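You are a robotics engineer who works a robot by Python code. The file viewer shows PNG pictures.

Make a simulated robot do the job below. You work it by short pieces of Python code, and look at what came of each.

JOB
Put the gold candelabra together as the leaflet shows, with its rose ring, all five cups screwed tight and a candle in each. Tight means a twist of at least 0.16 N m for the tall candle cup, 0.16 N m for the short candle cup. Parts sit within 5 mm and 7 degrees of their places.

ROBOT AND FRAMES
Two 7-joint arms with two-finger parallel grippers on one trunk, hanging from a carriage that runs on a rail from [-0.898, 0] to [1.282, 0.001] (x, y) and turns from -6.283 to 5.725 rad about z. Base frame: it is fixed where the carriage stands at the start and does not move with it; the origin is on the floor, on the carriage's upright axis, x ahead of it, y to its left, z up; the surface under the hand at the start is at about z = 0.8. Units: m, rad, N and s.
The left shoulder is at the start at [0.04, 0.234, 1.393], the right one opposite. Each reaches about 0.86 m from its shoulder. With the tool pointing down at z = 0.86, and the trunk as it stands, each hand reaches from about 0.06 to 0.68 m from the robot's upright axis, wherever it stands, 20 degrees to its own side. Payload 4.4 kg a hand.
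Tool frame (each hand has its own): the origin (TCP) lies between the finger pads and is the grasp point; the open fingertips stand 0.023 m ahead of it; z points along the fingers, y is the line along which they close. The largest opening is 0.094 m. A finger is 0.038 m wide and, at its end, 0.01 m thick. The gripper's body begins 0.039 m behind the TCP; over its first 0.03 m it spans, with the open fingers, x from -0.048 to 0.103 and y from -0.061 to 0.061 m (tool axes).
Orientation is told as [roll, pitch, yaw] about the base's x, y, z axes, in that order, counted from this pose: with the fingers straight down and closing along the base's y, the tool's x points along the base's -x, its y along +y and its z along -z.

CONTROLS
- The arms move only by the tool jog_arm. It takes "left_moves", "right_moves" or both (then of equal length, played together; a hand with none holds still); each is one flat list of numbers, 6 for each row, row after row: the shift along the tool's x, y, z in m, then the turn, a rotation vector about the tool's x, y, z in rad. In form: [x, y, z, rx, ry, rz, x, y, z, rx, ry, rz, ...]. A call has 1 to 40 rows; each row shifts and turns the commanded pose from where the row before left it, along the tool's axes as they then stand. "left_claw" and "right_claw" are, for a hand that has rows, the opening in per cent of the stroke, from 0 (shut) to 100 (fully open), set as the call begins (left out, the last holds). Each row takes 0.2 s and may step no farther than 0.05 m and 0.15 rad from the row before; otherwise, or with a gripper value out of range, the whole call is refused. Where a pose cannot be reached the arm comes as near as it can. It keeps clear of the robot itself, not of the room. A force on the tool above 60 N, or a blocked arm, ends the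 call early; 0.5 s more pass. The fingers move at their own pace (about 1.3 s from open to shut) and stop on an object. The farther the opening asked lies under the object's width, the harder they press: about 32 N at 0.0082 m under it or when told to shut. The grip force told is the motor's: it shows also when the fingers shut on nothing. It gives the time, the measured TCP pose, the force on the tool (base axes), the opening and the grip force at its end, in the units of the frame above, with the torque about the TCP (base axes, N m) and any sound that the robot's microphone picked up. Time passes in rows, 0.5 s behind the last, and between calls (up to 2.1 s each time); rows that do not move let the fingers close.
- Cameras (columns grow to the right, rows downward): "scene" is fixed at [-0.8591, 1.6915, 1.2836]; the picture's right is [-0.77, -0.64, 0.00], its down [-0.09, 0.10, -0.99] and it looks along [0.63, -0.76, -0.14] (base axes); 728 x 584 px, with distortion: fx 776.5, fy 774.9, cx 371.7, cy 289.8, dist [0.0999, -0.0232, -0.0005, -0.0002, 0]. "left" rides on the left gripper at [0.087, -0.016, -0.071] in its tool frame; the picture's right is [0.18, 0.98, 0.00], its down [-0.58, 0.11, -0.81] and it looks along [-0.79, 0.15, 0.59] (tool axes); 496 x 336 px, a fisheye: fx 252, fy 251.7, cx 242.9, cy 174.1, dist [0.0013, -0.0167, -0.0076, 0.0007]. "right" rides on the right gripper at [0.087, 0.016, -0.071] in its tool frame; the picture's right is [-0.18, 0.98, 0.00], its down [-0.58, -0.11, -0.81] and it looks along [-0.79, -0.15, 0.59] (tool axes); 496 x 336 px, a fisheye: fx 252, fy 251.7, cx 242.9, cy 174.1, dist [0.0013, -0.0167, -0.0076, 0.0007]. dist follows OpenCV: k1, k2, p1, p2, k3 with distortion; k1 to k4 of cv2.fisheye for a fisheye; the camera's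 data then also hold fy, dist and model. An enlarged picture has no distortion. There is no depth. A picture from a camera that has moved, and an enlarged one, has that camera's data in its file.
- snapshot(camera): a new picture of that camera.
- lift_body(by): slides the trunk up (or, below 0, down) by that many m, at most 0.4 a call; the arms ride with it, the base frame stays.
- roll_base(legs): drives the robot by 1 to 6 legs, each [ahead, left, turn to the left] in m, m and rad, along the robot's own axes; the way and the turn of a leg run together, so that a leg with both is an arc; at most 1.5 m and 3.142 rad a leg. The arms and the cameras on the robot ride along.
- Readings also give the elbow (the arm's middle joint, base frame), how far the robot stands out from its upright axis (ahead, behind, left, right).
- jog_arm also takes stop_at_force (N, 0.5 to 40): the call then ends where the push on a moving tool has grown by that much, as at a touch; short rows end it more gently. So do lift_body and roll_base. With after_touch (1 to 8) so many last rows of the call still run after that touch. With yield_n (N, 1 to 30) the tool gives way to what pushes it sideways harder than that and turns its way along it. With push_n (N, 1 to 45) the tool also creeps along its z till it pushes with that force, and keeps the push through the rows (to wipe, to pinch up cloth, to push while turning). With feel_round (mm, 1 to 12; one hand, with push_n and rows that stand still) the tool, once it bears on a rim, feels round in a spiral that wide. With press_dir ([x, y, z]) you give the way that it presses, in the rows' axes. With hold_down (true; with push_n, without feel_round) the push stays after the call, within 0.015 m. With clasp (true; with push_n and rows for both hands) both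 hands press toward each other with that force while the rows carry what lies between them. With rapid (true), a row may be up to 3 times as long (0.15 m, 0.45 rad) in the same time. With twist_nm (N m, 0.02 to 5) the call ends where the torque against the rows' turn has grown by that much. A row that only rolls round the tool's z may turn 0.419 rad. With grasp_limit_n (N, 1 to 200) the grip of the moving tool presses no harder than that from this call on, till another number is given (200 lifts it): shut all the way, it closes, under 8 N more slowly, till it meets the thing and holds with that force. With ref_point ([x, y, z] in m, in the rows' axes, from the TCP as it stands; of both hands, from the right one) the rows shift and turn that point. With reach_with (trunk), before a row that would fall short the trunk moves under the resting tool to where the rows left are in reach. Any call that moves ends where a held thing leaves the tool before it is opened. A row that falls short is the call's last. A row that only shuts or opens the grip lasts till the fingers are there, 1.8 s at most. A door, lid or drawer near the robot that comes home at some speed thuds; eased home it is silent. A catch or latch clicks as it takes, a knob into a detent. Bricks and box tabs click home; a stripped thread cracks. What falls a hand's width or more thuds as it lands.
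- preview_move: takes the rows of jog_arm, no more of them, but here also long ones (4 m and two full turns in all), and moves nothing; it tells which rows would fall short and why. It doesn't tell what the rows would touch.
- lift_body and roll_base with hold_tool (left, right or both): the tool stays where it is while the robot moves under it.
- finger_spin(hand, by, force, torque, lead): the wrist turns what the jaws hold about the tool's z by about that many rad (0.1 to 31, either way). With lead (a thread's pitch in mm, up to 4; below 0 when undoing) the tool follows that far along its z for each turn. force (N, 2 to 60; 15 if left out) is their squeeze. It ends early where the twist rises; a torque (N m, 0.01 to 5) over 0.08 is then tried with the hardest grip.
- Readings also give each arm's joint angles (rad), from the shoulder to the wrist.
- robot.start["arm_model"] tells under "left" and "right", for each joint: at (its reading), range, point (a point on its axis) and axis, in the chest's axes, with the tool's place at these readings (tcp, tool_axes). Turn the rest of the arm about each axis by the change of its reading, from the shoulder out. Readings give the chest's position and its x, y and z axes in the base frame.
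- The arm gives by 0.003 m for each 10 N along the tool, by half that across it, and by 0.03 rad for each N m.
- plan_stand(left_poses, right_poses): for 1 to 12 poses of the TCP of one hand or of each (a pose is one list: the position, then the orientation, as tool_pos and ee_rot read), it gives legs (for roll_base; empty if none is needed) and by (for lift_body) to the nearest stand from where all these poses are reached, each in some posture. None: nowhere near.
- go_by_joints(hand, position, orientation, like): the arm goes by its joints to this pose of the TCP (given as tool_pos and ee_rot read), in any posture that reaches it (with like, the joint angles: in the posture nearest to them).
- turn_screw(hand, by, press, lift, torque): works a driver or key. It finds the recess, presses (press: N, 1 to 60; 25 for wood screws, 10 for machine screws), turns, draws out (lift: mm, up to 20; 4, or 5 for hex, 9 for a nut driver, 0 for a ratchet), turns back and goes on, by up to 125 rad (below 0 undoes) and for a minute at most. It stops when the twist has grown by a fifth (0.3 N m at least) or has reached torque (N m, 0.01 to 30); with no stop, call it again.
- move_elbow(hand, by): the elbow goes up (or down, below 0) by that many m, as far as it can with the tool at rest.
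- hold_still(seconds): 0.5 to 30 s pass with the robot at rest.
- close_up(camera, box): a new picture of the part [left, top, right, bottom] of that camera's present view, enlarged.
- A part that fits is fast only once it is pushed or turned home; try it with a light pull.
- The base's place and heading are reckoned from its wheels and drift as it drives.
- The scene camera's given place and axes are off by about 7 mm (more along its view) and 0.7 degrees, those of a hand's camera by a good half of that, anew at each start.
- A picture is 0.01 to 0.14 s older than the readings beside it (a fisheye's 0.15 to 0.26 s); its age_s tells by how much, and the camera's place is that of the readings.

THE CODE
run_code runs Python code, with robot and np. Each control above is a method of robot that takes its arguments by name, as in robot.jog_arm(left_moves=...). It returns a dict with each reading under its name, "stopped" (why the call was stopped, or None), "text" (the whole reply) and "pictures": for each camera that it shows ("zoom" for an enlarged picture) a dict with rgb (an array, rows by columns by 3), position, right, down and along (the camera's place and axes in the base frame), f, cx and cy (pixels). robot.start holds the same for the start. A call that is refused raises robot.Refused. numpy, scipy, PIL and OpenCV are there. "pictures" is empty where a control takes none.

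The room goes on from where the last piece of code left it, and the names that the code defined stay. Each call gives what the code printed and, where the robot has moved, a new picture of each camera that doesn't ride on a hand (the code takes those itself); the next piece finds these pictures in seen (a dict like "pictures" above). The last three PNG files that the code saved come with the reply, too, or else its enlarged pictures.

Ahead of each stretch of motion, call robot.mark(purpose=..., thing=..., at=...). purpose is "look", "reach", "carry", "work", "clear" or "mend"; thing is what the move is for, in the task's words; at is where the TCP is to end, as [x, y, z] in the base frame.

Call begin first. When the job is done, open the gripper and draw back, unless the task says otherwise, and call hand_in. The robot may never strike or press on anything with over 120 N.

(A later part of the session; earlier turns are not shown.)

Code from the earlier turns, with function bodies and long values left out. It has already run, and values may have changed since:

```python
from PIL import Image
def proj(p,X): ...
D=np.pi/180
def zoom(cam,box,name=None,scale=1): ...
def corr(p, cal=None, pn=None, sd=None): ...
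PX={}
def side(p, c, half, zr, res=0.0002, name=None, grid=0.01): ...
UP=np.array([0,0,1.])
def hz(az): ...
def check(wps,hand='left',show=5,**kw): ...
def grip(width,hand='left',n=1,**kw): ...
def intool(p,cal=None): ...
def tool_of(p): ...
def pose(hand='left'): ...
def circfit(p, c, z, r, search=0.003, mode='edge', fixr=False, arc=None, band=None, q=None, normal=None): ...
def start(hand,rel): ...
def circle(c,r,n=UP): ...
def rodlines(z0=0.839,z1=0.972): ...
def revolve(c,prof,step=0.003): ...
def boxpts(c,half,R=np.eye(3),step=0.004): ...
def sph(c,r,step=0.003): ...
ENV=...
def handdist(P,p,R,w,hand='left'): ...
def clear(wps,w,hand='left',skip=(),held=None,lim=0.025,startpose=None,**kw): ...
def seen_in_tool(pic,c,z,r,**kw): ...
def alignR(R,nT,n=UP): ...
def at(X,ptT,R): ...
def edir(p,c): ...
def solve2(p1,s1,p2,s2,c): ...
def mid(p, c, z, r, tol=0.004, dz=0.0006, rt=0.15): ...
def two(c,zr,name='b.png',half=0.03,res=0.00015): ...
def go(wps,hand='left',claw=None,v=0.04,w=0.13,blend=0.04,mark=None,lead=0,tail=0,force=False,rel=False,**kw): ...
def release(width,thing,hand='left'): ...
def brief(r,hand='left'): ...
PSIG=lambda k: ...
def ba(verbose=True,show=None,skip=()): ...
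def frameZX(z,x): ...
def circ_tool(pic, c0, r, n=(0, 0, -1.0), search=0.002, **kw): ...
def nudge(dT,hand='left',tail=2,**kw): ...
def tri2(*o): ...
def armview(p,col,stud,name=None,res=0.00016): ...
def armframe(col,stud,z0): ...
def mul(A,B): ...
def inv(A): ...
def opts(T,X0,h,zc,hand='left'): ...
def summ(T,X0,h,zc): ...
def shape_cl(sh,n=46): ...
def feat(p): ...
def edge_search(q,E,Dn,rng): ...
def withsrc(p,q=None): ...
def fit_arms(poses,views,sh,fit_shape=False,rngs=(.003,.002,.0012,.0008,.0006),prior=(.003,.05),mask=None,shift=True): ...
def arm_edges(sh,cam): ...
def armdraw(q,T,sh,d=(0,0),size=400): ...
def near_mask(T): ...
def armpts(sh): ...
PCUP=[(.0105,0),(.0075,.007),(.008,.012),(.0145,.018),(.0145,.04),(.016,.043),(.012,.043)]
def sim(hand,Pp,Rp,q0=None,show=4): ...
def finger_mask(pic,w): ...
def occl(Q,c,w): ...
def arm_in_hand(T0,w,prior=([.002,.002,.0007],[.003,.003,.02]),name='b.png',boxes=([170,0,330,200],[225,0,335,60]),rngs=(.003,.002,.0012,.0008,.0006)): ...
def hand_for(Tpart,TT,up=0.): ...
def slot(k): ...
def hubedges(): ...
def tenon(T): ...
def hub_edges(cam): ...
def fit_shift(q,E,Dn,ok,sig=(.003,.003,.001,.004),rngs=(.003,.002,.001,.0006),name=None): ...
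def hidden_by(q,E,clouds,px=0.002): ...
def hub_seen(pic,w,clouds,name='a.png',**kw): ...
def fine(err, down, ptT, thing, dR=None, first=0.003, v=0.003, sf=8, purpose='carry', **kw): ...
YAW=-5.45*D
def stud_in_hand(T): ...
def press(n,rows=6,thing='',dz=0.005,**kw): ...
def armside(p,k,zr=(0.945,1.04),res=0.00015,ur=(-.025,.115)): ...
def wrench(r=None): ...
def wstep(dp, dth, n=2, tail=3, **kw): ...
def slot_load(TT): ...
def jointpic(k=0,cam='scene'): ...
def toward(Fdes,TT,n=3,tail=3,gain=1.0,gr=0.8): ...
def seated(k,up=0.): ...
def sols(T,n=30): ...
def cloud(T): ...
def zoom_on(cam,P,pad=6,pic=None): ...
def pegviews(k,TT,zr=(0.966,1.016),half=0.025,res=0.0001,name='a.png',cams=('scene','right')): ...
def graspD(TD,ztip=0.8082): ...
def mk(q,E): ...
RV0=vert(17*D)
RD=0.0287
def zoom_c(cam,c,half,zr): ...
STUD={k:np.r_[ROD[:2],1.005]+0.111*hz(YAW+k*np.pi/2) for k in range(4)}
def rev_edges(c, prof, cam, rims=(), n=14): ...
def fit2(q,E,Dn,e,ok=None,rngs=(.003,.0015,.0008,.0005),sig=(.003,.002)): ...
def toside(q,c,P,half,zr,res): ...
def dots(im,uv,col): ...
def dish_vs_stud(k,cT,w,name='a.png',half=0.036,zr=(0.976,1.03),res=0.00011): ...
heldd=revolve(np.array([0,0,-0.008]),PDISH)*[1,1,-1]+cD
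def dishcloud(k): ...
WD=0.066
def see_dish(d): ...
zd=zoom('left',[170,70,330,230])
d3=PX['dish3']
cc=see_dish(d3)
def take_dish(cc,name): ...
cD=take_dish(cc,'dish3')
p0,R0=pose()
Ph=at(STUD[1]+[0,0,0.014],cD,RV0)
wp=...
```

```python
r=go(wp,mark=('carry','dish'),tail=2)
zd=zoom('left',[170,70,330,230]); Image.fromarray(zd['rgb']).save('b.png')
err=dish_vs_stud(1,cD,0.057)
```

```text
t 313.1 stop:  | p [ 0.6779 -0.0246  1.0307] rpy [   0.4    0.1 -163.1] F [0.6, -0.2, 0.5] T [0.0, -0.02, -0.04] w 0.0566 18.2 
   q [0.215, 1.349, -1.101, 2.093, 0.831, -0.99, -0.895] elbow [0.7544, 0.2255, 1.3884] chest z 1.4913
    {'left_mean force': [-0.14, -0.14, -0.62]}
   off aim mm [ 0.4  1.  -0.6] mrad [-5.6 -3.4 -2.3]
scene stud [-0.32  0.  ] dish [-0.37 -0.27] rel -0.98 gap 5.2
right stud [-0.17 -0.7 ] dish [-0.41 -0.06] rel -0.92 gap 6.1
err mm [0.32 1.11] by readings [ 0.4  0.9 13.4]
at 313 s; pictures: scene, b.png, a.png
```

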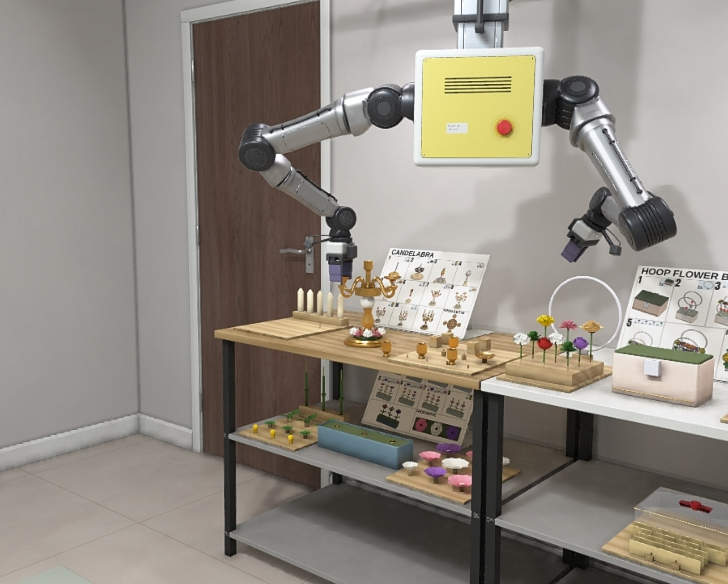

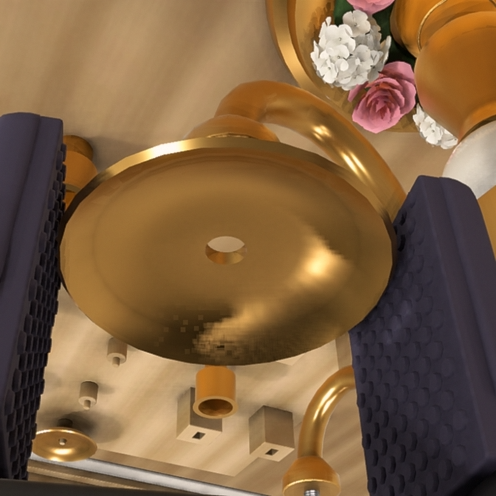

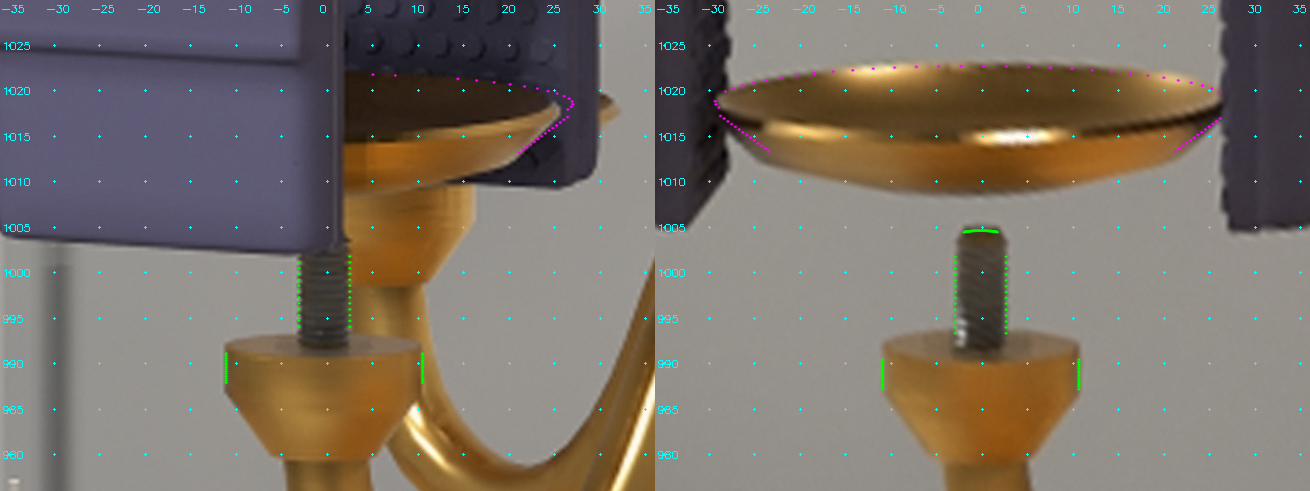

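```python
r=fine(np.array([0.0012,0.0015]),0.021,cD,'dish',first=0.0015,v=0.0035,sf=3.5,tail=1)
zd=zoom('left',[170,70,330,230]); Image.fromarray(zd['rgb']).save('b.png')
two(STUD[1],(0.976,1.03),name='a.png',half=0.036,res=0.00011);
```

```text
t 315.3 stop:  | p [ 0.6768 -0.025   1.01  ] rpy [   0.3    0.  -163.1] F [-0.5, -0.5, 2.8] T [-0.04, 0.05, -0.04] w 0.0566 18.6 
   q [0.204, 1.307, -1.112, 2.046, 0.805, -0.977, -0.897] elbow [0.7521, 0.2215, 1.3729] chest z 1.4913
   off aim mm [0.1 1.1 0.4] mrad [-2.8 -0.8 -1.7]
at 315 s; pictures: scene, b.png, a.png
```

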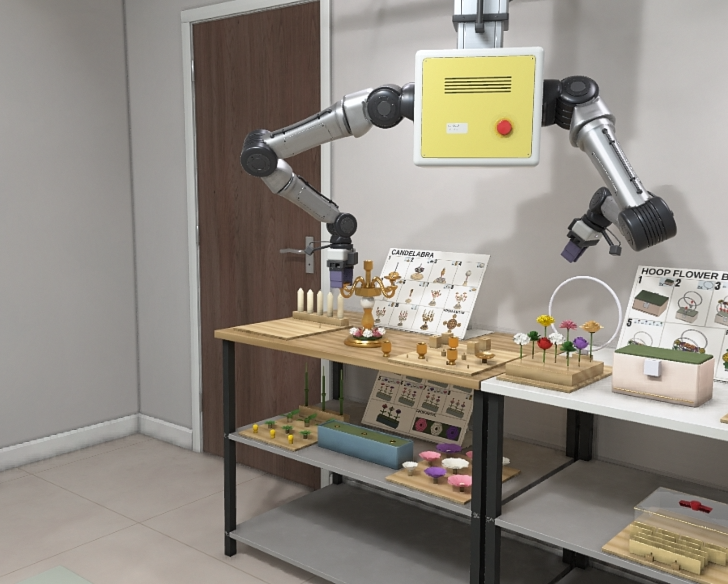

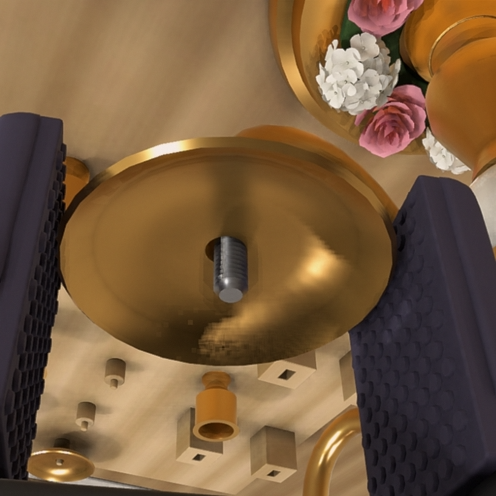

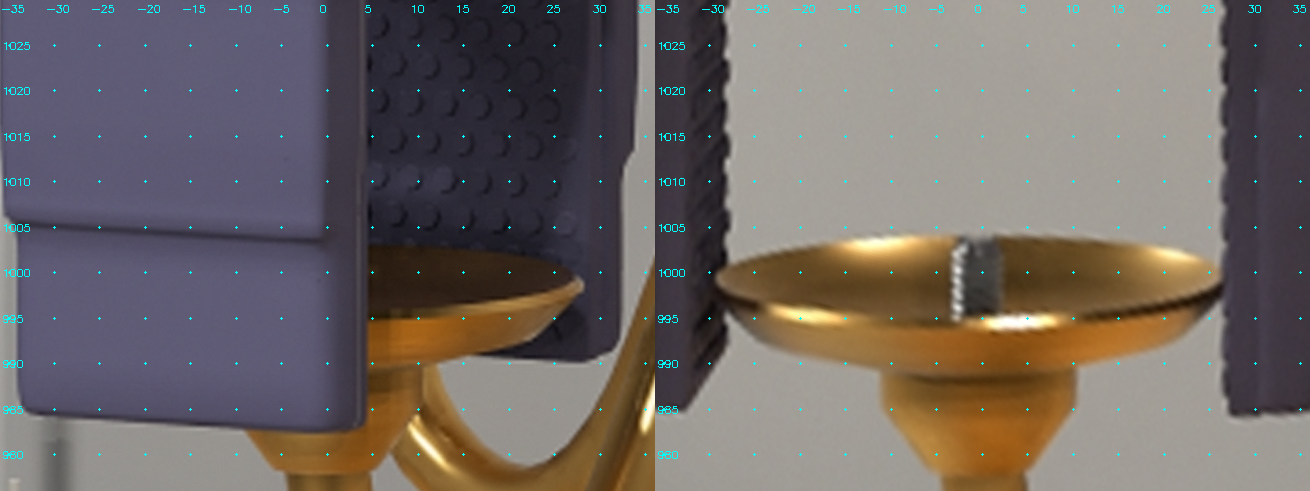

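```python
ENV['pan1']=dishcloud(1); d4=PX['dish4']; p0,R0=pose()
wp=[(p0+[0,0.001,0.06],RV0),(np.array([0.56,-0.04,1.08]),RV0),(np.array([0.29,-0.10,1.0]),RV0),(np.r_[d4[:2],0.92],RV0),(np.r_[d4[:2],0.878],RV0)]
clear(wp,WD,lim=0.03); clear([(np.r_[d4[:2],0.843],RV0)],WD,startpose=wp[-1],lim=0.06); check(wp+[(np.r_[d4[:2],0.843],RV0)],show=6)
release(0.063,'dish')
r=go(wp,mark=('reach','dish'),tail=2)
cc=see_dish(d4)
```

```text
clear(mm) of 78: {'armB': (1.7, 'f+', 0), 'pan1': (3.5, 'f+', 2), 'dish4': (25.5, 'f+', 77)}
clear(mm) of 8: {'dish4': (5.0, 'f+', 5), 'table': (21.0, '', 7), 'cup3': (40.8, 'f-', 5), 'flowers': (46.0, 'body', 7), 'blk3': (51.8, 'f+', 7)}
0 [ 0.6768 -0.025   1.01  ] [ 0.2   1.31 -1.11  2.04  0.8  -0.97 -0.89] 0.0 elbow [0.752 0.223 1.372]
6 [ 0.5324 -0.0462  1.0716] [ 0.2   1.13 -1.15  2.43  0.59 -1.41 -0.54] 0.0 elbow [0.733 0.2   1.312]
12 [ 0.3115 -0.0952  1.0051] [ 0.12  0.46 -1.39  2.16  0.2  -1.73 -0.35] 0.0 elbow [0.567 0.107 1.145]
18 [ 0.2289 -0.111   0.843 ] [ 0.07  0.19 -1.47  1.49  0.09 -1.31 -0.34] 0.0 elbow [0.473 0.074 1.119]
forearm clearance (0.098, 'flowers', 18)
18 every row is in reach
t 316.1 stop:  | p [ 0.6758 -0.0249  1.0087] rpy [   0.2    0.1 -163.1] F [0.2, -1.1, -1.1] T [0.04, -0.01, 0.0] w 0.0629 0.1 
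   q [0.202, 1.306, -1.112, 2.042, 0.803, -0.976, -0.899] elbow [0.7521, 0.2215, 1.3729] chest z 1.4912
    {'left_mean force': [-0.06, 0.31, 1.66]}
t 320.0 stop:  | p [ 0.2287 -0.1121  0.88  ] rpy [  -0.    -0.1 -163.1] F [-0.1, -0.7, 0.1] T [0.02, -0.01, -0.04] w 0.0629 0.2 
   q [0.079, 0.218, -1.473, 1.63, 0.103, -1.421, -0.337] elbow [0.4825, 0.0795, 1.1229] chest z 1.4917
    {'left_mean force': [-0.25, -0.25, -0.06]}
   off aim mm [-0.2 -1.1  2. ] mrad [ 0.5  1.2 -0.9]
dish in tool [-0.0024 -0.0001  0.0495] 0.0289 by map [ 0.0006 -0.0009  0.0495]
at 320 s; pictures: scene, b.png
```

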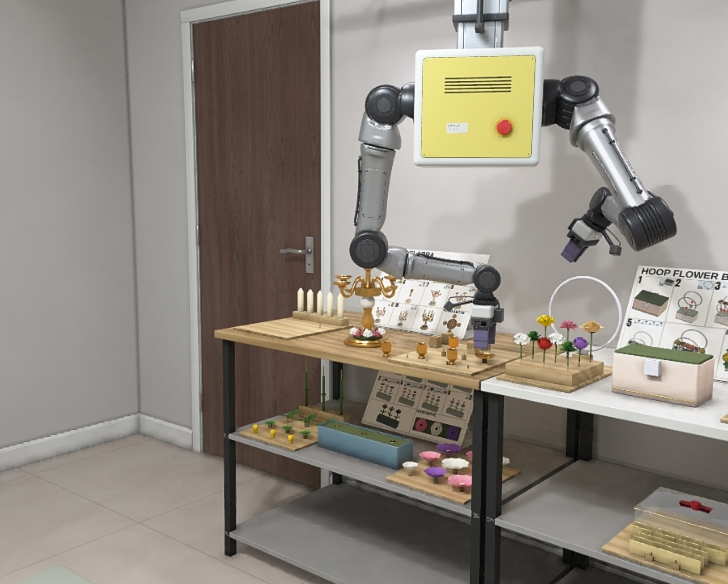

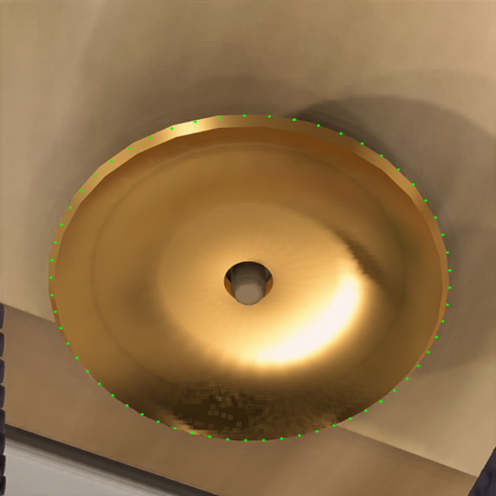

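```python
cD=take_dish(cc,'dish4'); cD[1]=0
p0,R0=pose(); Ph=at(STUD[2]+[0,0,0.014],cD,RV0)
wp=[(p0+[0,0,0.08],RV0),(np.array([0.38,-0.115,1.04]),RV0),(Ph+[-0.04,0,0.045],RV0),(Ph+[0,0,0.025],RV0),(Ph,RV0)]
clear(wp,0.057,held=heldd,lim=0.04); check(wp+[(Ph-[0,0,0.02],RV0)],show=0); clear([(Ph-[0,0,0.02],RV0)],0.066,startpose=(Ph,RV0),lim=0.05)
```

```text
t 321.1 stop:  | p [ 0.2279 -0.1107  0.8428] rpy [  -0.1   -0.  -163.2] F [-1.1, 0.2, 0.5] T [0.01, -0.05, 0.0] w 0.0676 0.0 
   q [0.073, 0.187, -1.475, 1.485, 0.098, -1.309, -0.347] elbow [0.4729, 0.0743, 1.1188] chest z 1.4917
   off aim mm [ 0.   1.1 -1.2] mrad [ 1.1  1.  -3.3]
t 322.3 stop:  | p [ 0.2279 -0.1108  0.843 ] rpy [  -0.1   -0.1 -163.2] F [0.0, -0.6, 0.1] T [0.02, -0.01, 0.02] w 0.0569 18.4 
   q [0.073, 0.188, -1.475, 1.487, 0.096, -1.309, -0.347] elbow [0.4729, 0.0743, 1.1188] chest z 1.4917
    {'left_mean force': [0.08, -0.06, 0.07]}
in hand [-0.0015  0.0001  0.0122]
clear(mm) of 63: {'held/armD': (3.5, '', 62), 'table': (20.9, '', 0), 'armD': (22.1, 'f-', 62)}
forearm clearance (0.097, 'flowers', 0)
15 every row is in reach
clear(mm) of 5: {'armD': (22.0, 'f+', 3), 'tall': (36.1, 'cam', 4), 'hub': (48.6, 'f+', 4)}
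at 322 s; pictures: scene, 1043_zoom.png
```

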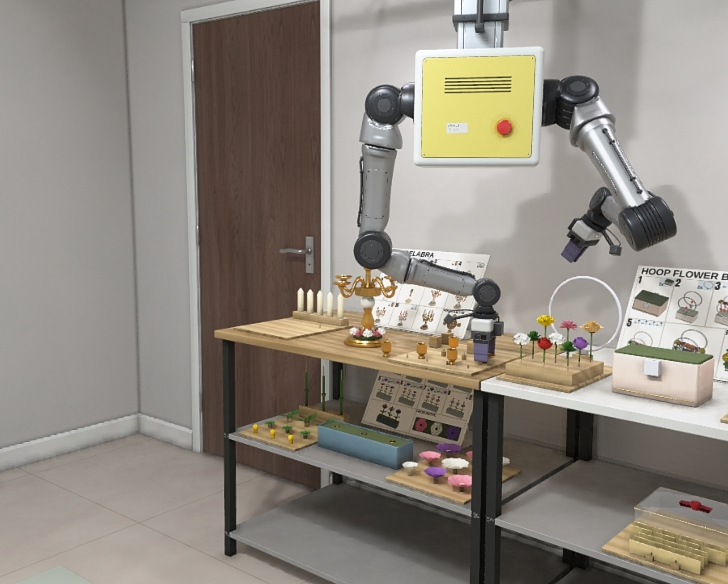

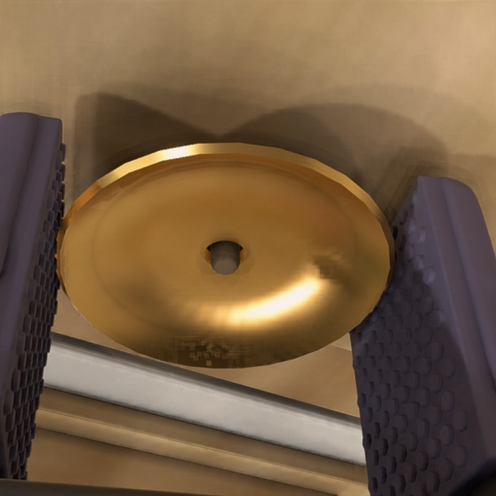

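```python
r=go(wp,mark=('carry','dish'),tail=2)
zd=zoom('left',[170,70,330,230]); Image.fromarray(zd['rgb']).save('b.png')
err=dish_vs_stud(2,cD,0.057)
```

```text
t 325.6 stop:  | p [ 0.5575 -0.1244  1.0306] rpy [  -0.1   -0.1 -163.2] F [0.1, -0.6, -0.4] T [0.02, 0.01, -0.01] w 0.0569 19.0 
   q [0.288, 0.951, -1.082, 2.162, 0.677, -1.421, -0.702] elbow [0.7149, 0.1551, 1.2698] chest z 1.4914
    {'left_mean force': [0.31, -0.44, -0.73]}
   off aim mm [-0.   0.8 -0.6] mrad [ 1.7  2.2 -3.8]
scene stud [-0.2  0. ] dish [-0.65 -0.18] rel -0.91 gap 5.2
right stud [-0.33 -0.6 ] dish [-1.3   0.67] rel -1.76 gap 6.7
err mm [-0.22  1.77] by readings [-0.   0.8 13.4]
at 326 s; pictures: scene, b.png, a.png
```

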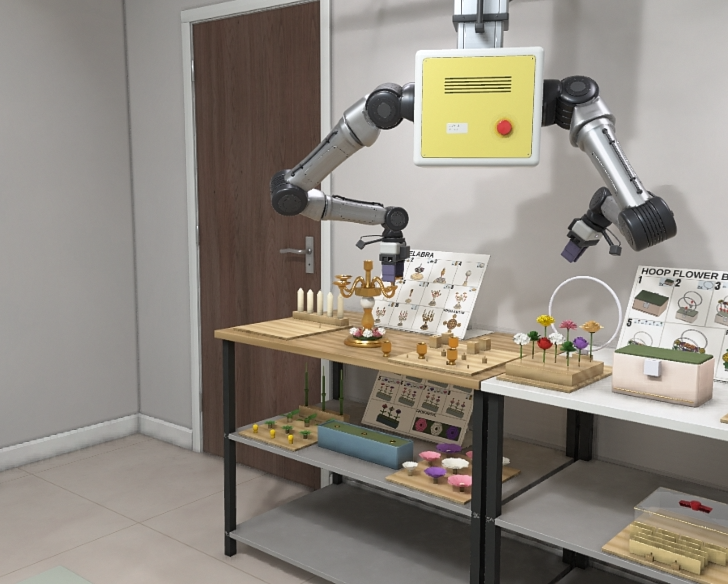

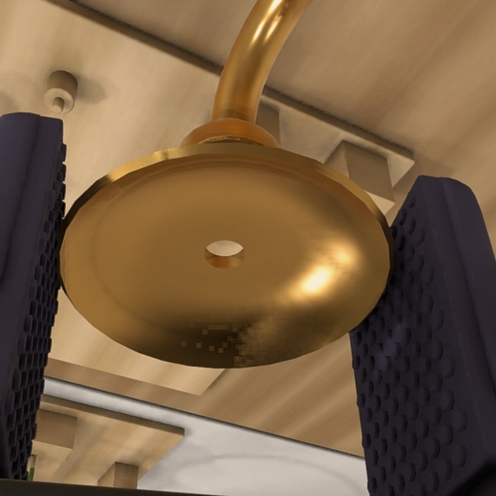

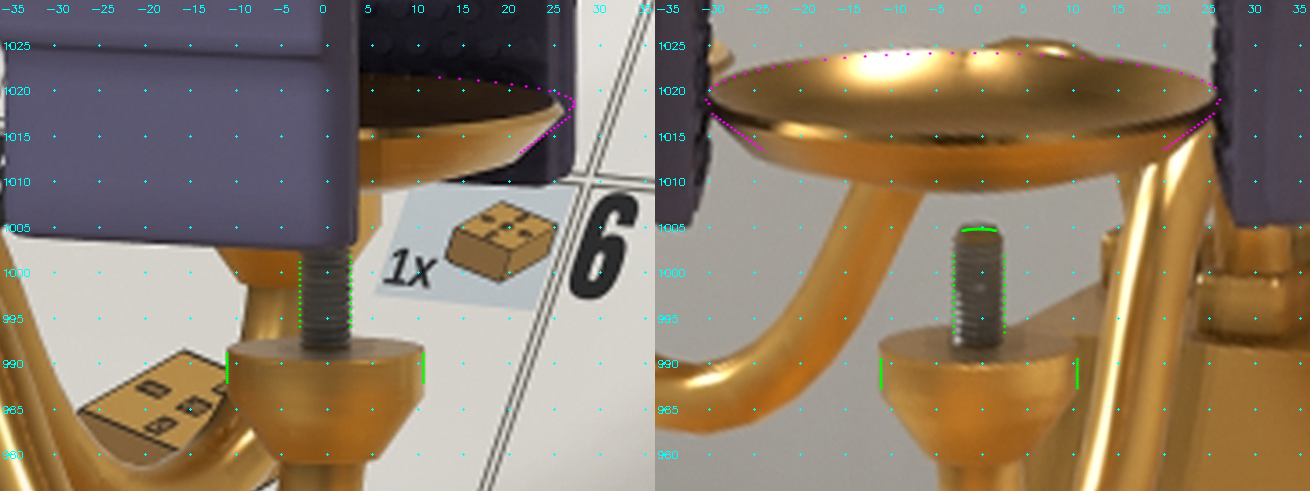

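```python
r=fine(np.array([0.0004,0.0019]),0.0215,cD,'dish',first=0.0015,v=0.0035,sf=3.5,tail=1)
zd=zoom('left',[170,70,330,230]); Image.fromarray(zd['rgb']).save('b.png')
two(STUD[2],(0.976,1.03),name='a.png',half=0.036,res=0.00011);
```

```text
t 328.1 stop: stopped in row 10 (left hand): the force on the tool changed by as much as was asked; the commanded pose now lies on the row's line, as far along as the tool got | p [ 0.5581 -0.1267  1.0121] rpy [  -0.1   -0.  -163.1] F [1.1, 0.1, 1.6] T [-0.03, 0.0, 0.01] w 0.0569 18.7 
   q [0.279, 0.925, -1.094, 2.107, 0.653, -1.388, -0.717] elbow [0.7102, 0.1499, 1.2579] chest z 1.4914
   off aim mm [ 0.9 -0.5  3. ] mrad [ 0.3  0.3 -1.2]
at 328 s; pictures: scene, b.png, a.png
```

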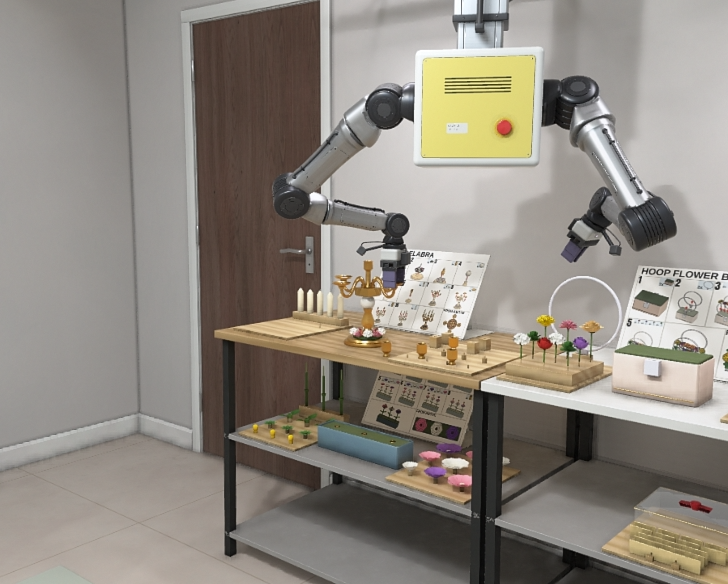

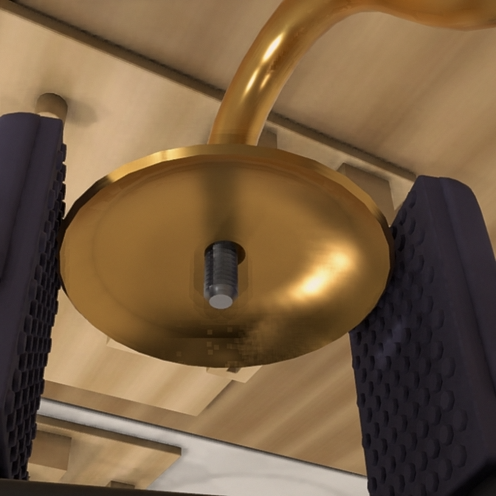

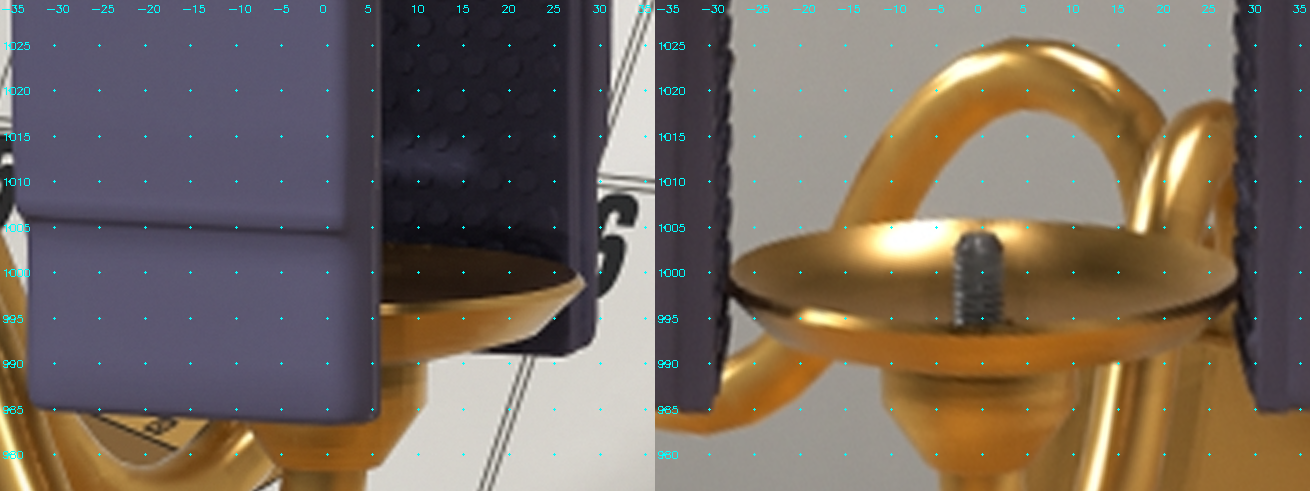

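```python
ENV['pan2']=dishcloud(2); c0=PX['cup0']; p0,R0=pose(); WC=0.046
wp=[(p0+[0,0,0.045],RV0),(np.array([0.50,-0.02,1.06]),RV0),(np.r_[c0[:2]+[-0.005,0.008],0.96],RV0),(np.r_[c0[:2],c0[2]+0.032],RV0)]
clear(wp,0.066,lim=0.04); clear([(c0-[0,0,0.007],RV0)],WC,startpose=wp[-1],lim=0.06); check(wp+[(c0-[0,0,0.007],RV0)],show=4)
```

```text
clear(mm) of 45: {'pan2': (2.7, 'f-', 0), 'cup0': (19.2, 'f-', 44), 'armD': (20.4, 'f-', 0), 'tall': (35.1, 'cam', 0)}
clear(mm) of 8: {'cup0': (7.0, 'f-', 6), 'table': (12.4, '', 7), 'pan2': (35.3, 'wrist', 6), 'armD': (53.1, 'wrist', 7), 'cup1': (56.4, 'box', 7), 'pan1': (56.6, 'cam', 0)}
0 [ 0.5581 -0.1267  1.0121] [ 0.28  0.93 -1.09  2.11  0.66 -1.39 -0.71] 0.0 elbow [0.711 0.15  1.258]
4 [ 0.5227 -0.0618  1.0589] [ 0.17  1.05 -1.11  2.38  0.57 -1.45 -0.56] 0.0 elbow [0.719 0.191 1.286]
8 [ 0.5003 -0.0202  0.9448] [ 0.03  0.95 -1.21  2.1   0.34 -1.2  -0.56] 0.0 elbow [0.684 0.208 1.251]
12 [ 0.5041 -0.0264  0.8344] [ 0.04  0.78 -1.24  1.69  0.32 -0.97 -0.64] 0.0 elbow [0.645 0.183 1.205]
forearm clearance (0.038, 'pan2', 11)
12 every row is in reach
at 328 s; pictures: scene
```

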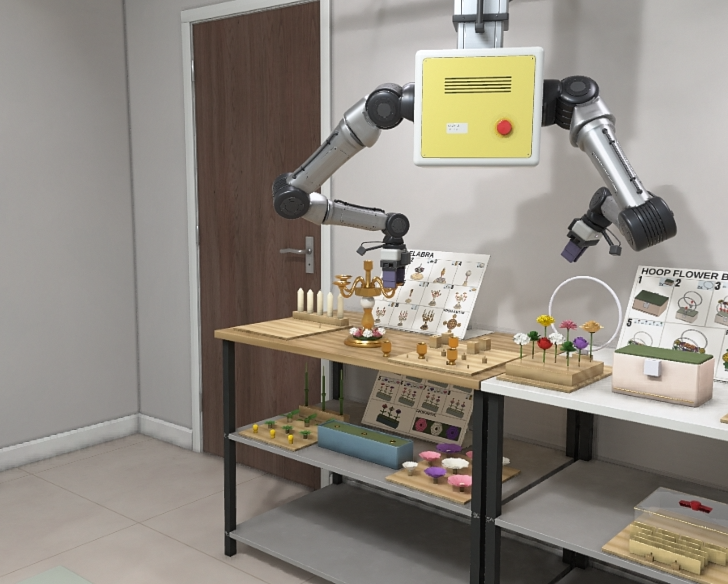

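```python
release(0.064,'dish')
r=go(wp,mark=('reach','short candle cup'),tail=2)
def see_cup(c,name='b.png'):
    zc=zoom_on('left',revolve(c-[0,0,0.043],PCUP),pad=8); p,R=tool_of(zc); ct=R.T@(c-p); q=intool(zc); n=R.T@UP
    cc,rr,_=circfit(zc,ct,ct[2],0.016,q=q,normal=n,band=0.0005,search=0.004); c2=circ_tool(zc,cc,0.016,n=n,search=0.0006)
    print('cup rim in tool',np.round(cc,4),round(rr,5),'by size',np.round(c2,4),'by map',np.round(ct,4))
    im=zc['rgb'].copy(); th=np.linspace(0,6.28,60); dots(im,proj(q,cc+rr*np.stack([np.cos(th),np.sin(th),0*th],1)),(0,255,0)); Image.fromarray(im).save(name); return cc,c2
cc,c2=see_cup(c0)
two(c0,(0.795,0.87),name='a.png',half=0.05,res=0.00016);
```

```text
t 328.9 stop:  | p [ 0.5582 -0.1267  1.0121] rpy [  -0.1   -0.  -163.1] F [-0.3, 0.0, -0.8] T [-0.02, 0.0, 0.02] w 0.0636 0.2 
   q [0.279, 0.925, -1.094, 2.107, 0.654, -1.388, -0.717] elbow [0.7102, 0.1499, 1.2579] chest z 1.4914
    {'left_mean force': [-0.13, 0.52, 0.68]}
t 331.7 stop:  | p [ 0.5038 -0.0256  0.873 ] rpy [  -0.1   -0.1 -163.2] F [0.5, 0.0, 0.3] T [0.01, 0.0, 0.01] w 0.0636 0.1 
   q [0.033, 0.843, -1.232, 1.84, 0.328, -1.056, -0.625] elbow [0.6589, 0.1931, 1.2219] chest z 1.4914
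    {'left_mean force': [0.11, -0.27, -0.07]}
   off aim mm [-0.3  0.9 -0.4] mrad [ 2.2  1.7 -4.1]
cup rim in tool [0.0008 0.0019 0.0316] 0.016 by size [0.0007 0.0019 0.0316] by map [0.0001 0.001  0.0316]
at 332 s; pictures: scene, b.png, a.png
```

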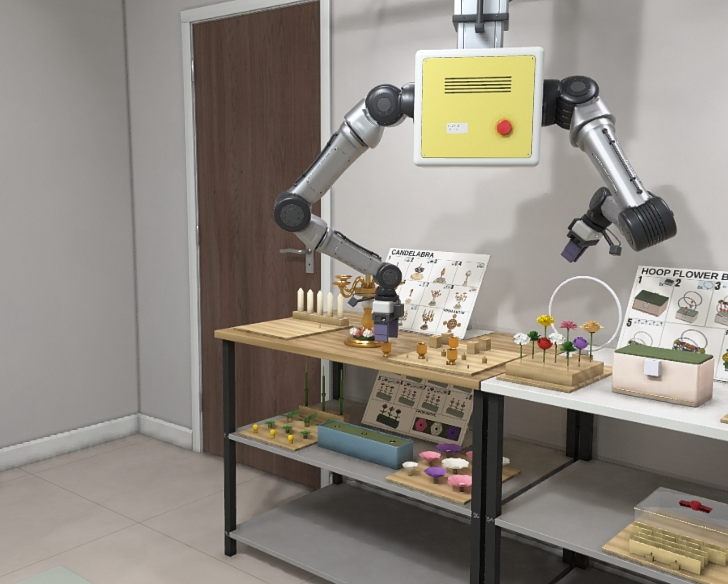

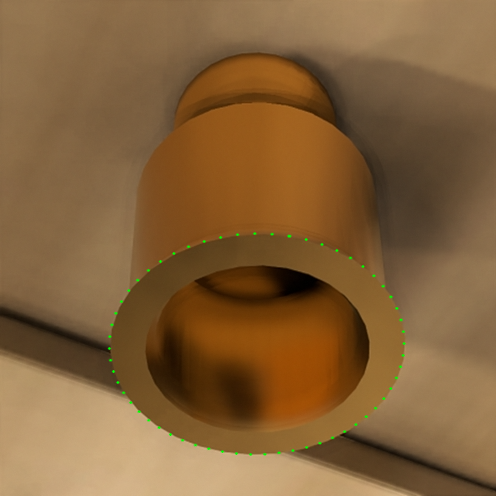

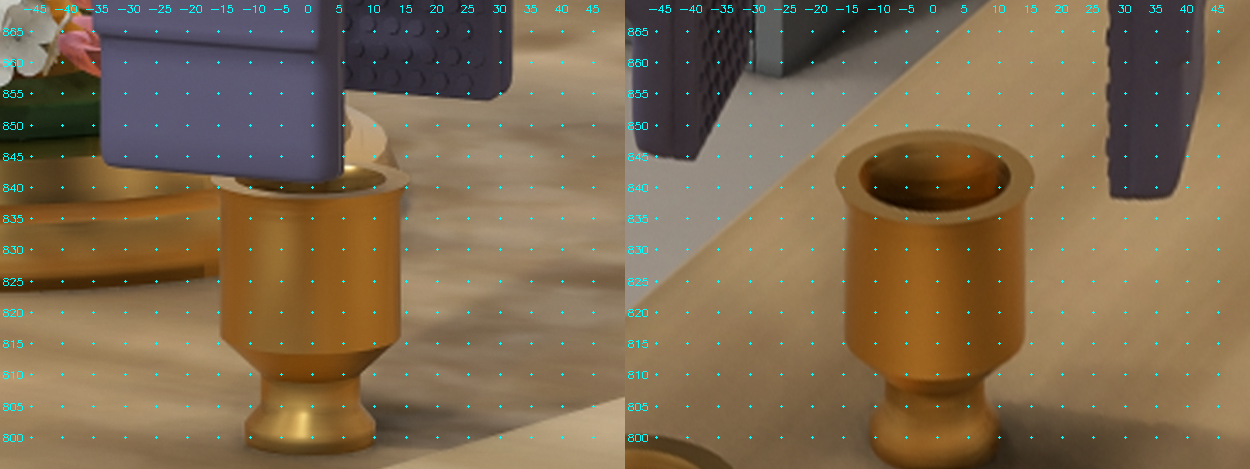

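```python
def rim_in_hand(c0=np.array([0,0,-0.007]),name='b.png'):
    zc=zoom('left',[185,115,295,225]); q=intool(zc); cc,rr,_=circfit(zc,c0,c0[2],0.016,q=q,normal=(0,0,-1.),band=0.0005,search=0.0025); c=circ_tool(zc,cc,0.016,search=0.0005)
    im=zc['rgb'].copy(); th=np.linspace(0,6.28,60); dots(im,proj(q,c+0.016*np.stack([np.cos(th),np.sin(th),0*th],1)),(0,255,0)); Image.fromarray(im).save(name); print('rim in hand mm',np.round(c*1000,2)); return c
def down_on_cup(c2):
    p0,R0=pose(); e=p0+R0@[c2[0],c2[1],c2[2]+0.007]
    go([(e+[0,0,0.018],RV0),(e,RV0)],claw=0.044,v=0.015,blend=0.008,rel=True,mark=('reach','short candle cup'),tail=1); return rim_in_hand()
cr=down_on_cup(c2)
```

```text
t 332.9 stop:  | p [ 0.5033 -0.0292  0.8339] rpy [  -0.2   -0.  -163.2] F [-0.6, -1.1, 0.8] T [-0.01, 0.03, 0.0] w 0.0442 0.2 
   q [0.04, 0.775, -1.243, 1.684, 0.33, -0.97, -0.658] elbow [0.6437, 0.1855, 1.2021] chest z 1.4914
   off aim mm [-1.7 -2.1 -0.5] mrad [ 2.9  1.7 -4. ]
rim in hand mm [-0.65 -0.79 -5.55]
at 333 s; pictures: scene, b.png
```

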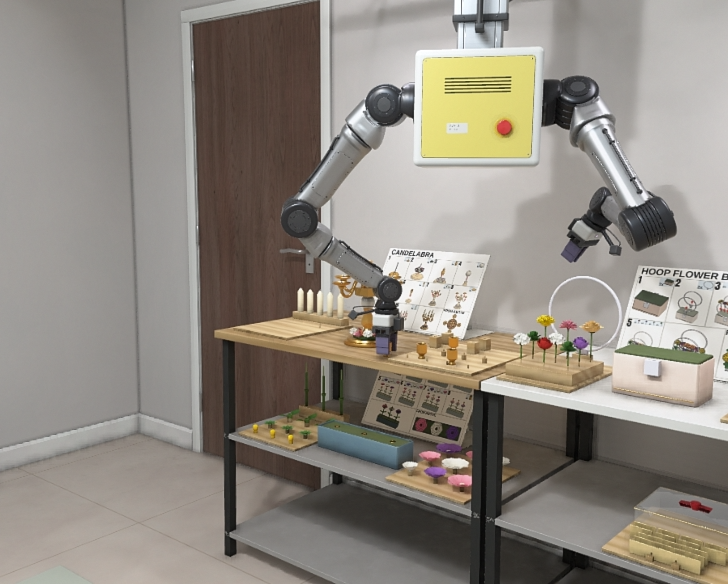

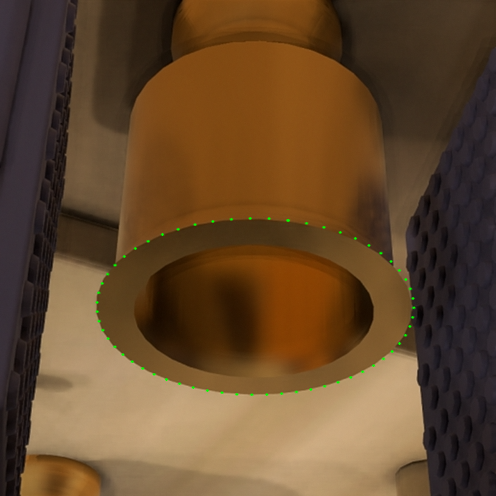

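```python
cr=rim_in_hand()
def hand_edges(Hn,w,cam):
    # upright edges and tip edges of the two fingers' lower ends
    E=[];Dn=[]
    for sy in(-1,1):
        for sx in(-1,1):
            for yy in (w/2+0.001,w/2+0.0095):
                for z in np.linspace(0.004,0.019,8): E.append([sx*.019,sy*yy,z]); Dn.append([0,0,1.])
    return np.array(E)@Hn[1].T+Hn[0],np.array(Dn)@Hn[1].T
Hn=pose(); qs=[zoom_c(cam,Hn[0],0.045,(0.795,0.87)) for cam in ('scene','right')]; ims=[]
for q_ in qs:
    c=Hn[0]; im=side(q_,c,0.04,(0.795,0.85),res=0.00012,grid=0.005); dots(im,toside(corr(q_),c,hand_edges(Hn,0.0442,None)[0],0.04,(0.795,0.85),0.00012),(255,0,255)); ims.append(im)
    print(mid(q_,c,0.8015,0.0105,dz=0.0007,rt=0.08),edir(q_,c))
Image.fromarray(np.hstack(ims)).save('a.png')
```

```text
rim in hand mm [-0.81 -0.75 -5.39]
(np.float64(-0.00278), np.float64(0.01049)) [-0.7834 -0.6215  0.    ]
(np.float64(-0.00253), np.float64(0.01039)) [ 0.4529 -0.8915  0.    ]
at 333 s; pictures: b.png, a.png
```

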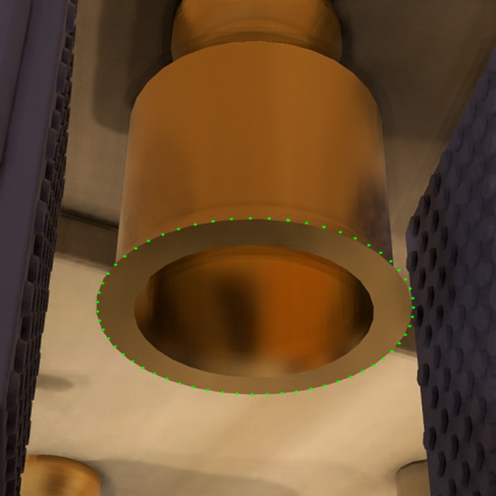

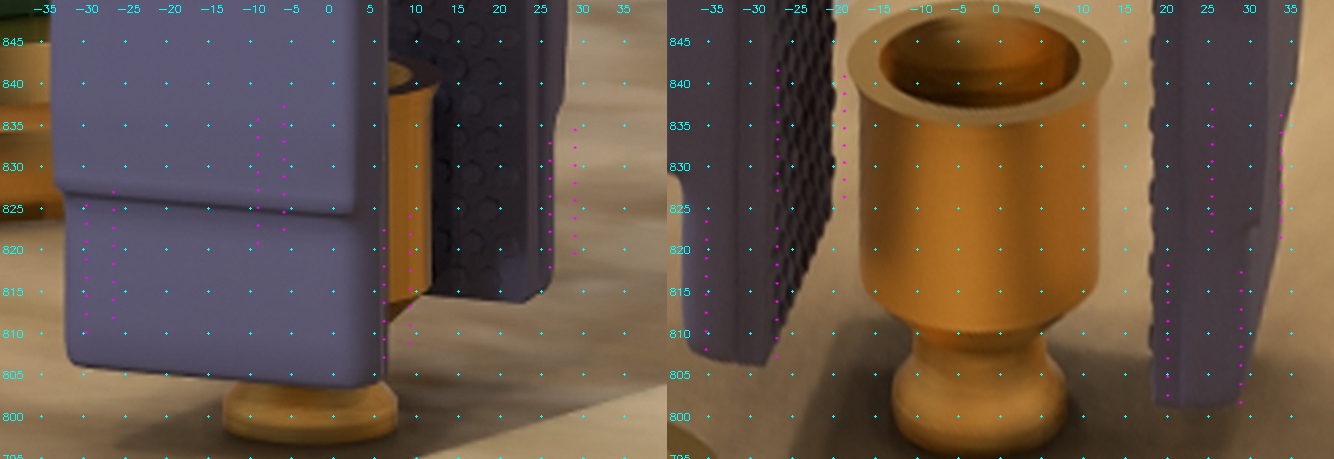

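```python
def grip_cup(cr,name):
    r=nudge([cr[0]*0.9,cr[1],0],tail=1,left_claw=0,grasp_limit_n=25)
    if r['left_gripper_force']<18: r=grip(0.0)
    ENV.pop(name); return rim_in_hand(cr*[0,0,1])
cr=grip_cup(cr,'cup0')
def stud_axis(k,tilt=1.3): return np.cos(tilt*D)*UP+np.sin(tilt*D)*hz(YAW+k*np.pi/2)
def cup_plan(k,cr,R=None,gap=0.005):
    n=stud_axis(k); R=alignR(RV0 if R is None else R,np.array([0,0,-1.]),n); foot=np.array([cr[0],0,cr[2]+0.043]); return at(STUD[k]+gap*n,foot,R),R,foot
Ph,Rk,foot=cup_plan(0,cr); heldc=revolve(np.zeros(3),PCUP)*[1,1,-1]+foot
p0,R0=pose()
wp=[(p0+[-0.004,0.006,0.10],RV0),(np.array([0.51,-0.015,1.09]),RV0),(np.array([0.69,-0.05,1.11]),None),(Ph+[-0.005,0.01,0.04],Rk),(Ph,Rk)]
clear(wp,0.032,held=heldc,lim=0.04); check(wp,show=0)
```

```text
t 333.8 stop:  | p [ 0.5035 -0.0277  0.8339] rpy [  -0.1   -0.1 -162.8] F [-0.2, 0.7, 0.3] T [0.02, 0.03, 0.02] w 0.0299 23.4 
   q [0.037, 0.775, -1.241, 1.684, 0.326, -0.972, -0.651] elbow [0.6428, 0.1812, 1.204] chest z 1.4914
rim in hand mm [-3.47  2.17 -3.58]
clear(mm) of 77: {'held/armA': (7.3, '', 76), 'table': (11.8, '', 0), 'held/pan0': (13.2, '', 76), 'armA': (22.9, 'f-', 76), 'pan0': (24.8, 'f+', 76), 'pan2': (34.2, 'wrist', 0), 'tall': (39.7, 'f+', 59)}
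forearm clearance (0.037, 'pan2', 0)
17 every row is in reach
at 334 s; pictures: scene, b.png
```

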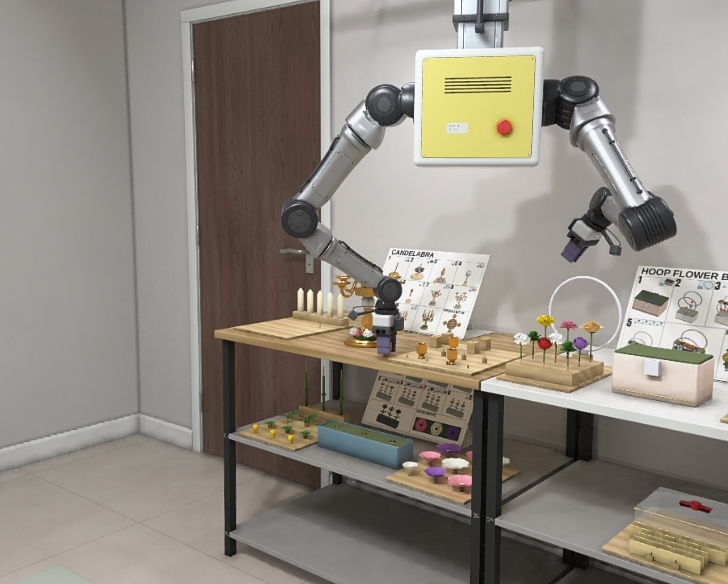

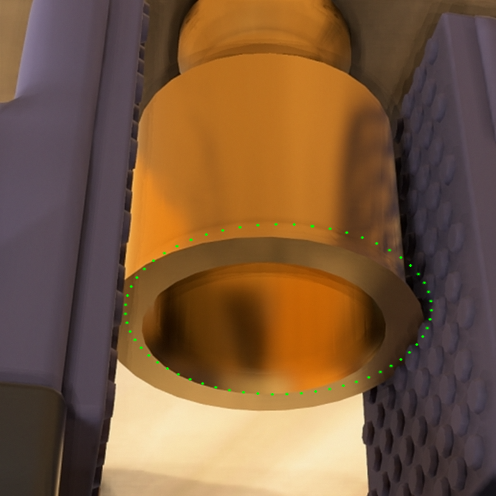

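```python
def bore_in_hand(c0,name='b.png',r=0.01205):
    zc=zoom('left',[185,115,295,225]); q=intool(zc); cc,rr,_=circfit(zc,c0,c0[2],r,q=q,normal=(0,0,-1.),band=0.0004,search=0.004); cc,rr,_=circfit(zc,cc,cc[2],rr,q=q,normal=(0,0,-1.),band=0.0001,search=0.0003)
    im=zc['rgb'].copy(); th=np.linspace(0,6.28,60); dots(im,proj(q,cc+rr*np.stack([np.cos(th),np.sin(th),0*th],1)),(0,255,0)); Image.fromarray(im).save(name); print('bore in hand mm',np.round(cc*1000,2),round(rr*1000,2)); return cc,rr
bore_in_hand(np.array([-0.002,0,-0.006]))
Hn=pose(); qs=[zoom_c(cam,Hn[0],0.045,(0.795,0.87)) for cam in ('scene','right')]; ims=[]
for q_ in qs:
    c=Hn[0]; im=side(q_,c,0.04,(0.795,0.85),res=0.00012,grid=0.005); dots(im,toside(corr(q_),c,hand_edges(Hn,0.030,None)[0],0.04,(0.795,0.85),0.00012),(255,0,255)); ims.append(im)
    print(mid(q_,c,0.8015,0.0105,dz=0.0007,rt=0.08),edir(q_,c))
Image.fromarray(np.hstack(ims)).save('a.png')
```

```text
bore in hand mm [-3.    0.57 -6.  ] 12.45
(np.float64(-0.00163), np.float64(0.01049)) [-0.7831 -0.6219  0.    ]
(np.float64(-0.00135), np.float64(0.01049)) [ 0.4547 -0.8906  0.    ]
at 334 s; pictures: b.png, a.png
```

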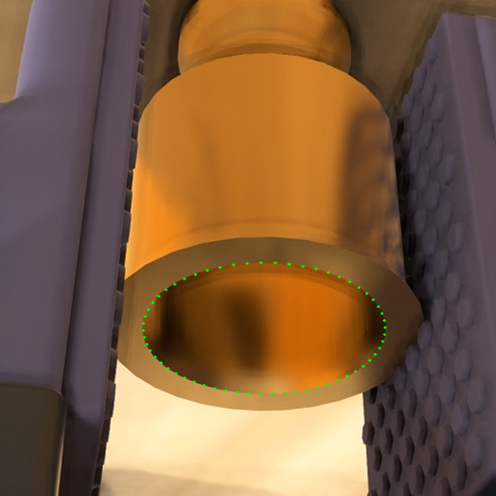

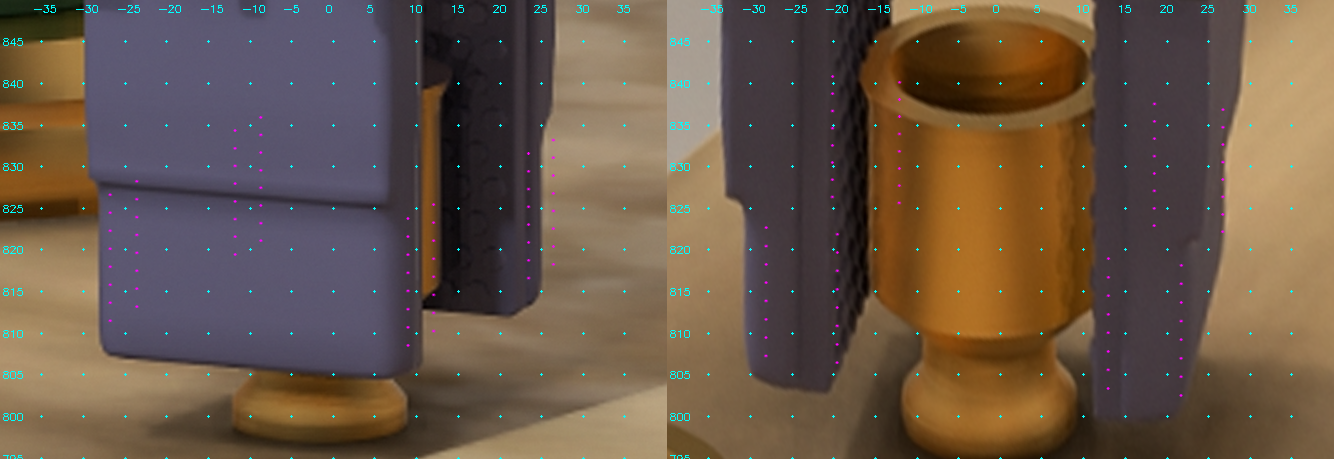

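```python
def cup_vs_stud(k,foot,w=0.030,name='a.png',half=0.032,zr=(0.982,1.036),res=0.0001):
    Hn=pose(); cf=Hn[0]+Hn[1]@foot; c=STUD[k]; A=[];b=[];ims=[]
    for cam in ('scene','right'):
        p_=zoom_c(cam,c,0.04,(0.97,1.045)); q=withsrc(p_); vis=lambda E:~occl((E-Hn[0])@Hn[1],(q['position']-Hn[0])@Hn[1],w)
        E,Dn,e=rev_edges(c,[((.0028,-.0075),(.0028,-.0012))],q['position'],rims=[(.0021,0,30,150)]); xs,Es=fit2(q,E,Dn,e,vis(E),rngs=(.0012,.0008,.0005))
        E,Dn,e=rev_edges(cf,[((.0105,.0003),(.0105,.0035))],q['position'],rims=[(.0103,0,195,345)]); xd,Ed=fit2(q,E,Dn,e,vis(E),rngs=(.004,.002,.001,.0005))
        rel=(cf-c)@e+xd[0]-xs[0]; A.append(e[:2]); b.append(rel); print(cam,np.round(e[:2],3),'stud',np.round(xs*1000,2),'cup',np.round(xd*1000,2),'rel',round(rel*1000,2),'gap',round((cf[2]+xd[1]-c[2]-xs[1])*1000,1))
        im=side(p_,c,half,zr,res=res,grid=0.005); dots(im,toside(q,c,Es,half,zr,res),(0,255,0)); dots(im,toside(q,c,Ed,half,zr,res),(255,0,255)); ims.append(im)
    Image.fromarray(np.hstack(ims)).save(name); err=np.linalg.solve(A,b); print('err mm',np.round(err*1000,2),'by readings',np.round((cf-c)*1000,1)); return err
cr=np.array([-0.0003,0,-0.0073]); Ph,Rk,foot=cup_plan(0,cr,gap=0.0055); wp[-1]=(Ph,Rk); wp[-2]=(Ph+[-0.005,0.01,0.04],Rk)
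r=go(wp,mark=('carry','short candle cup'),tail=2)
err=cup_vs_stud(0,foot); bore_in_hand(cr)
```

```text
t 337.7 stop:  | p [ 0.779  -0.1462  1.0459] rpy [  -0.2   -0.8 -162.9] F [0.1, -0.5, -1.1] T [0.0, 0.01, 0.01] w 0.0299 24.5 
   q [0.443, 1.107, -0.918, 1.7, 1.093, -1.239, -1.279] elbow [0.7513, 0.1599, 1.3279] chest z 1.4914
    {'left_mean force': [0.6, 0.16, -1.07]}
   off aim mm [ 0.7  0.5 -0.3] mrad [-2.2 -8.6  2.3]
scene [-0.746 -0.666] stud [ 0.36 -1.27] cup [-1.71  1.95] rel -3.19 gap 8.4
right [ 0.185 -0.983] stud [-0.26 -0.66] cup [-1.38  2.46] rel -1.36 gap 8.3
err mm [2.61 1.87] by readings [1.1 0.4 5.2]
bore in hand mm [-0.95  0.22 -7.3 ] 12.2
at 338 s; pictures: scene, a.png, b.png
```

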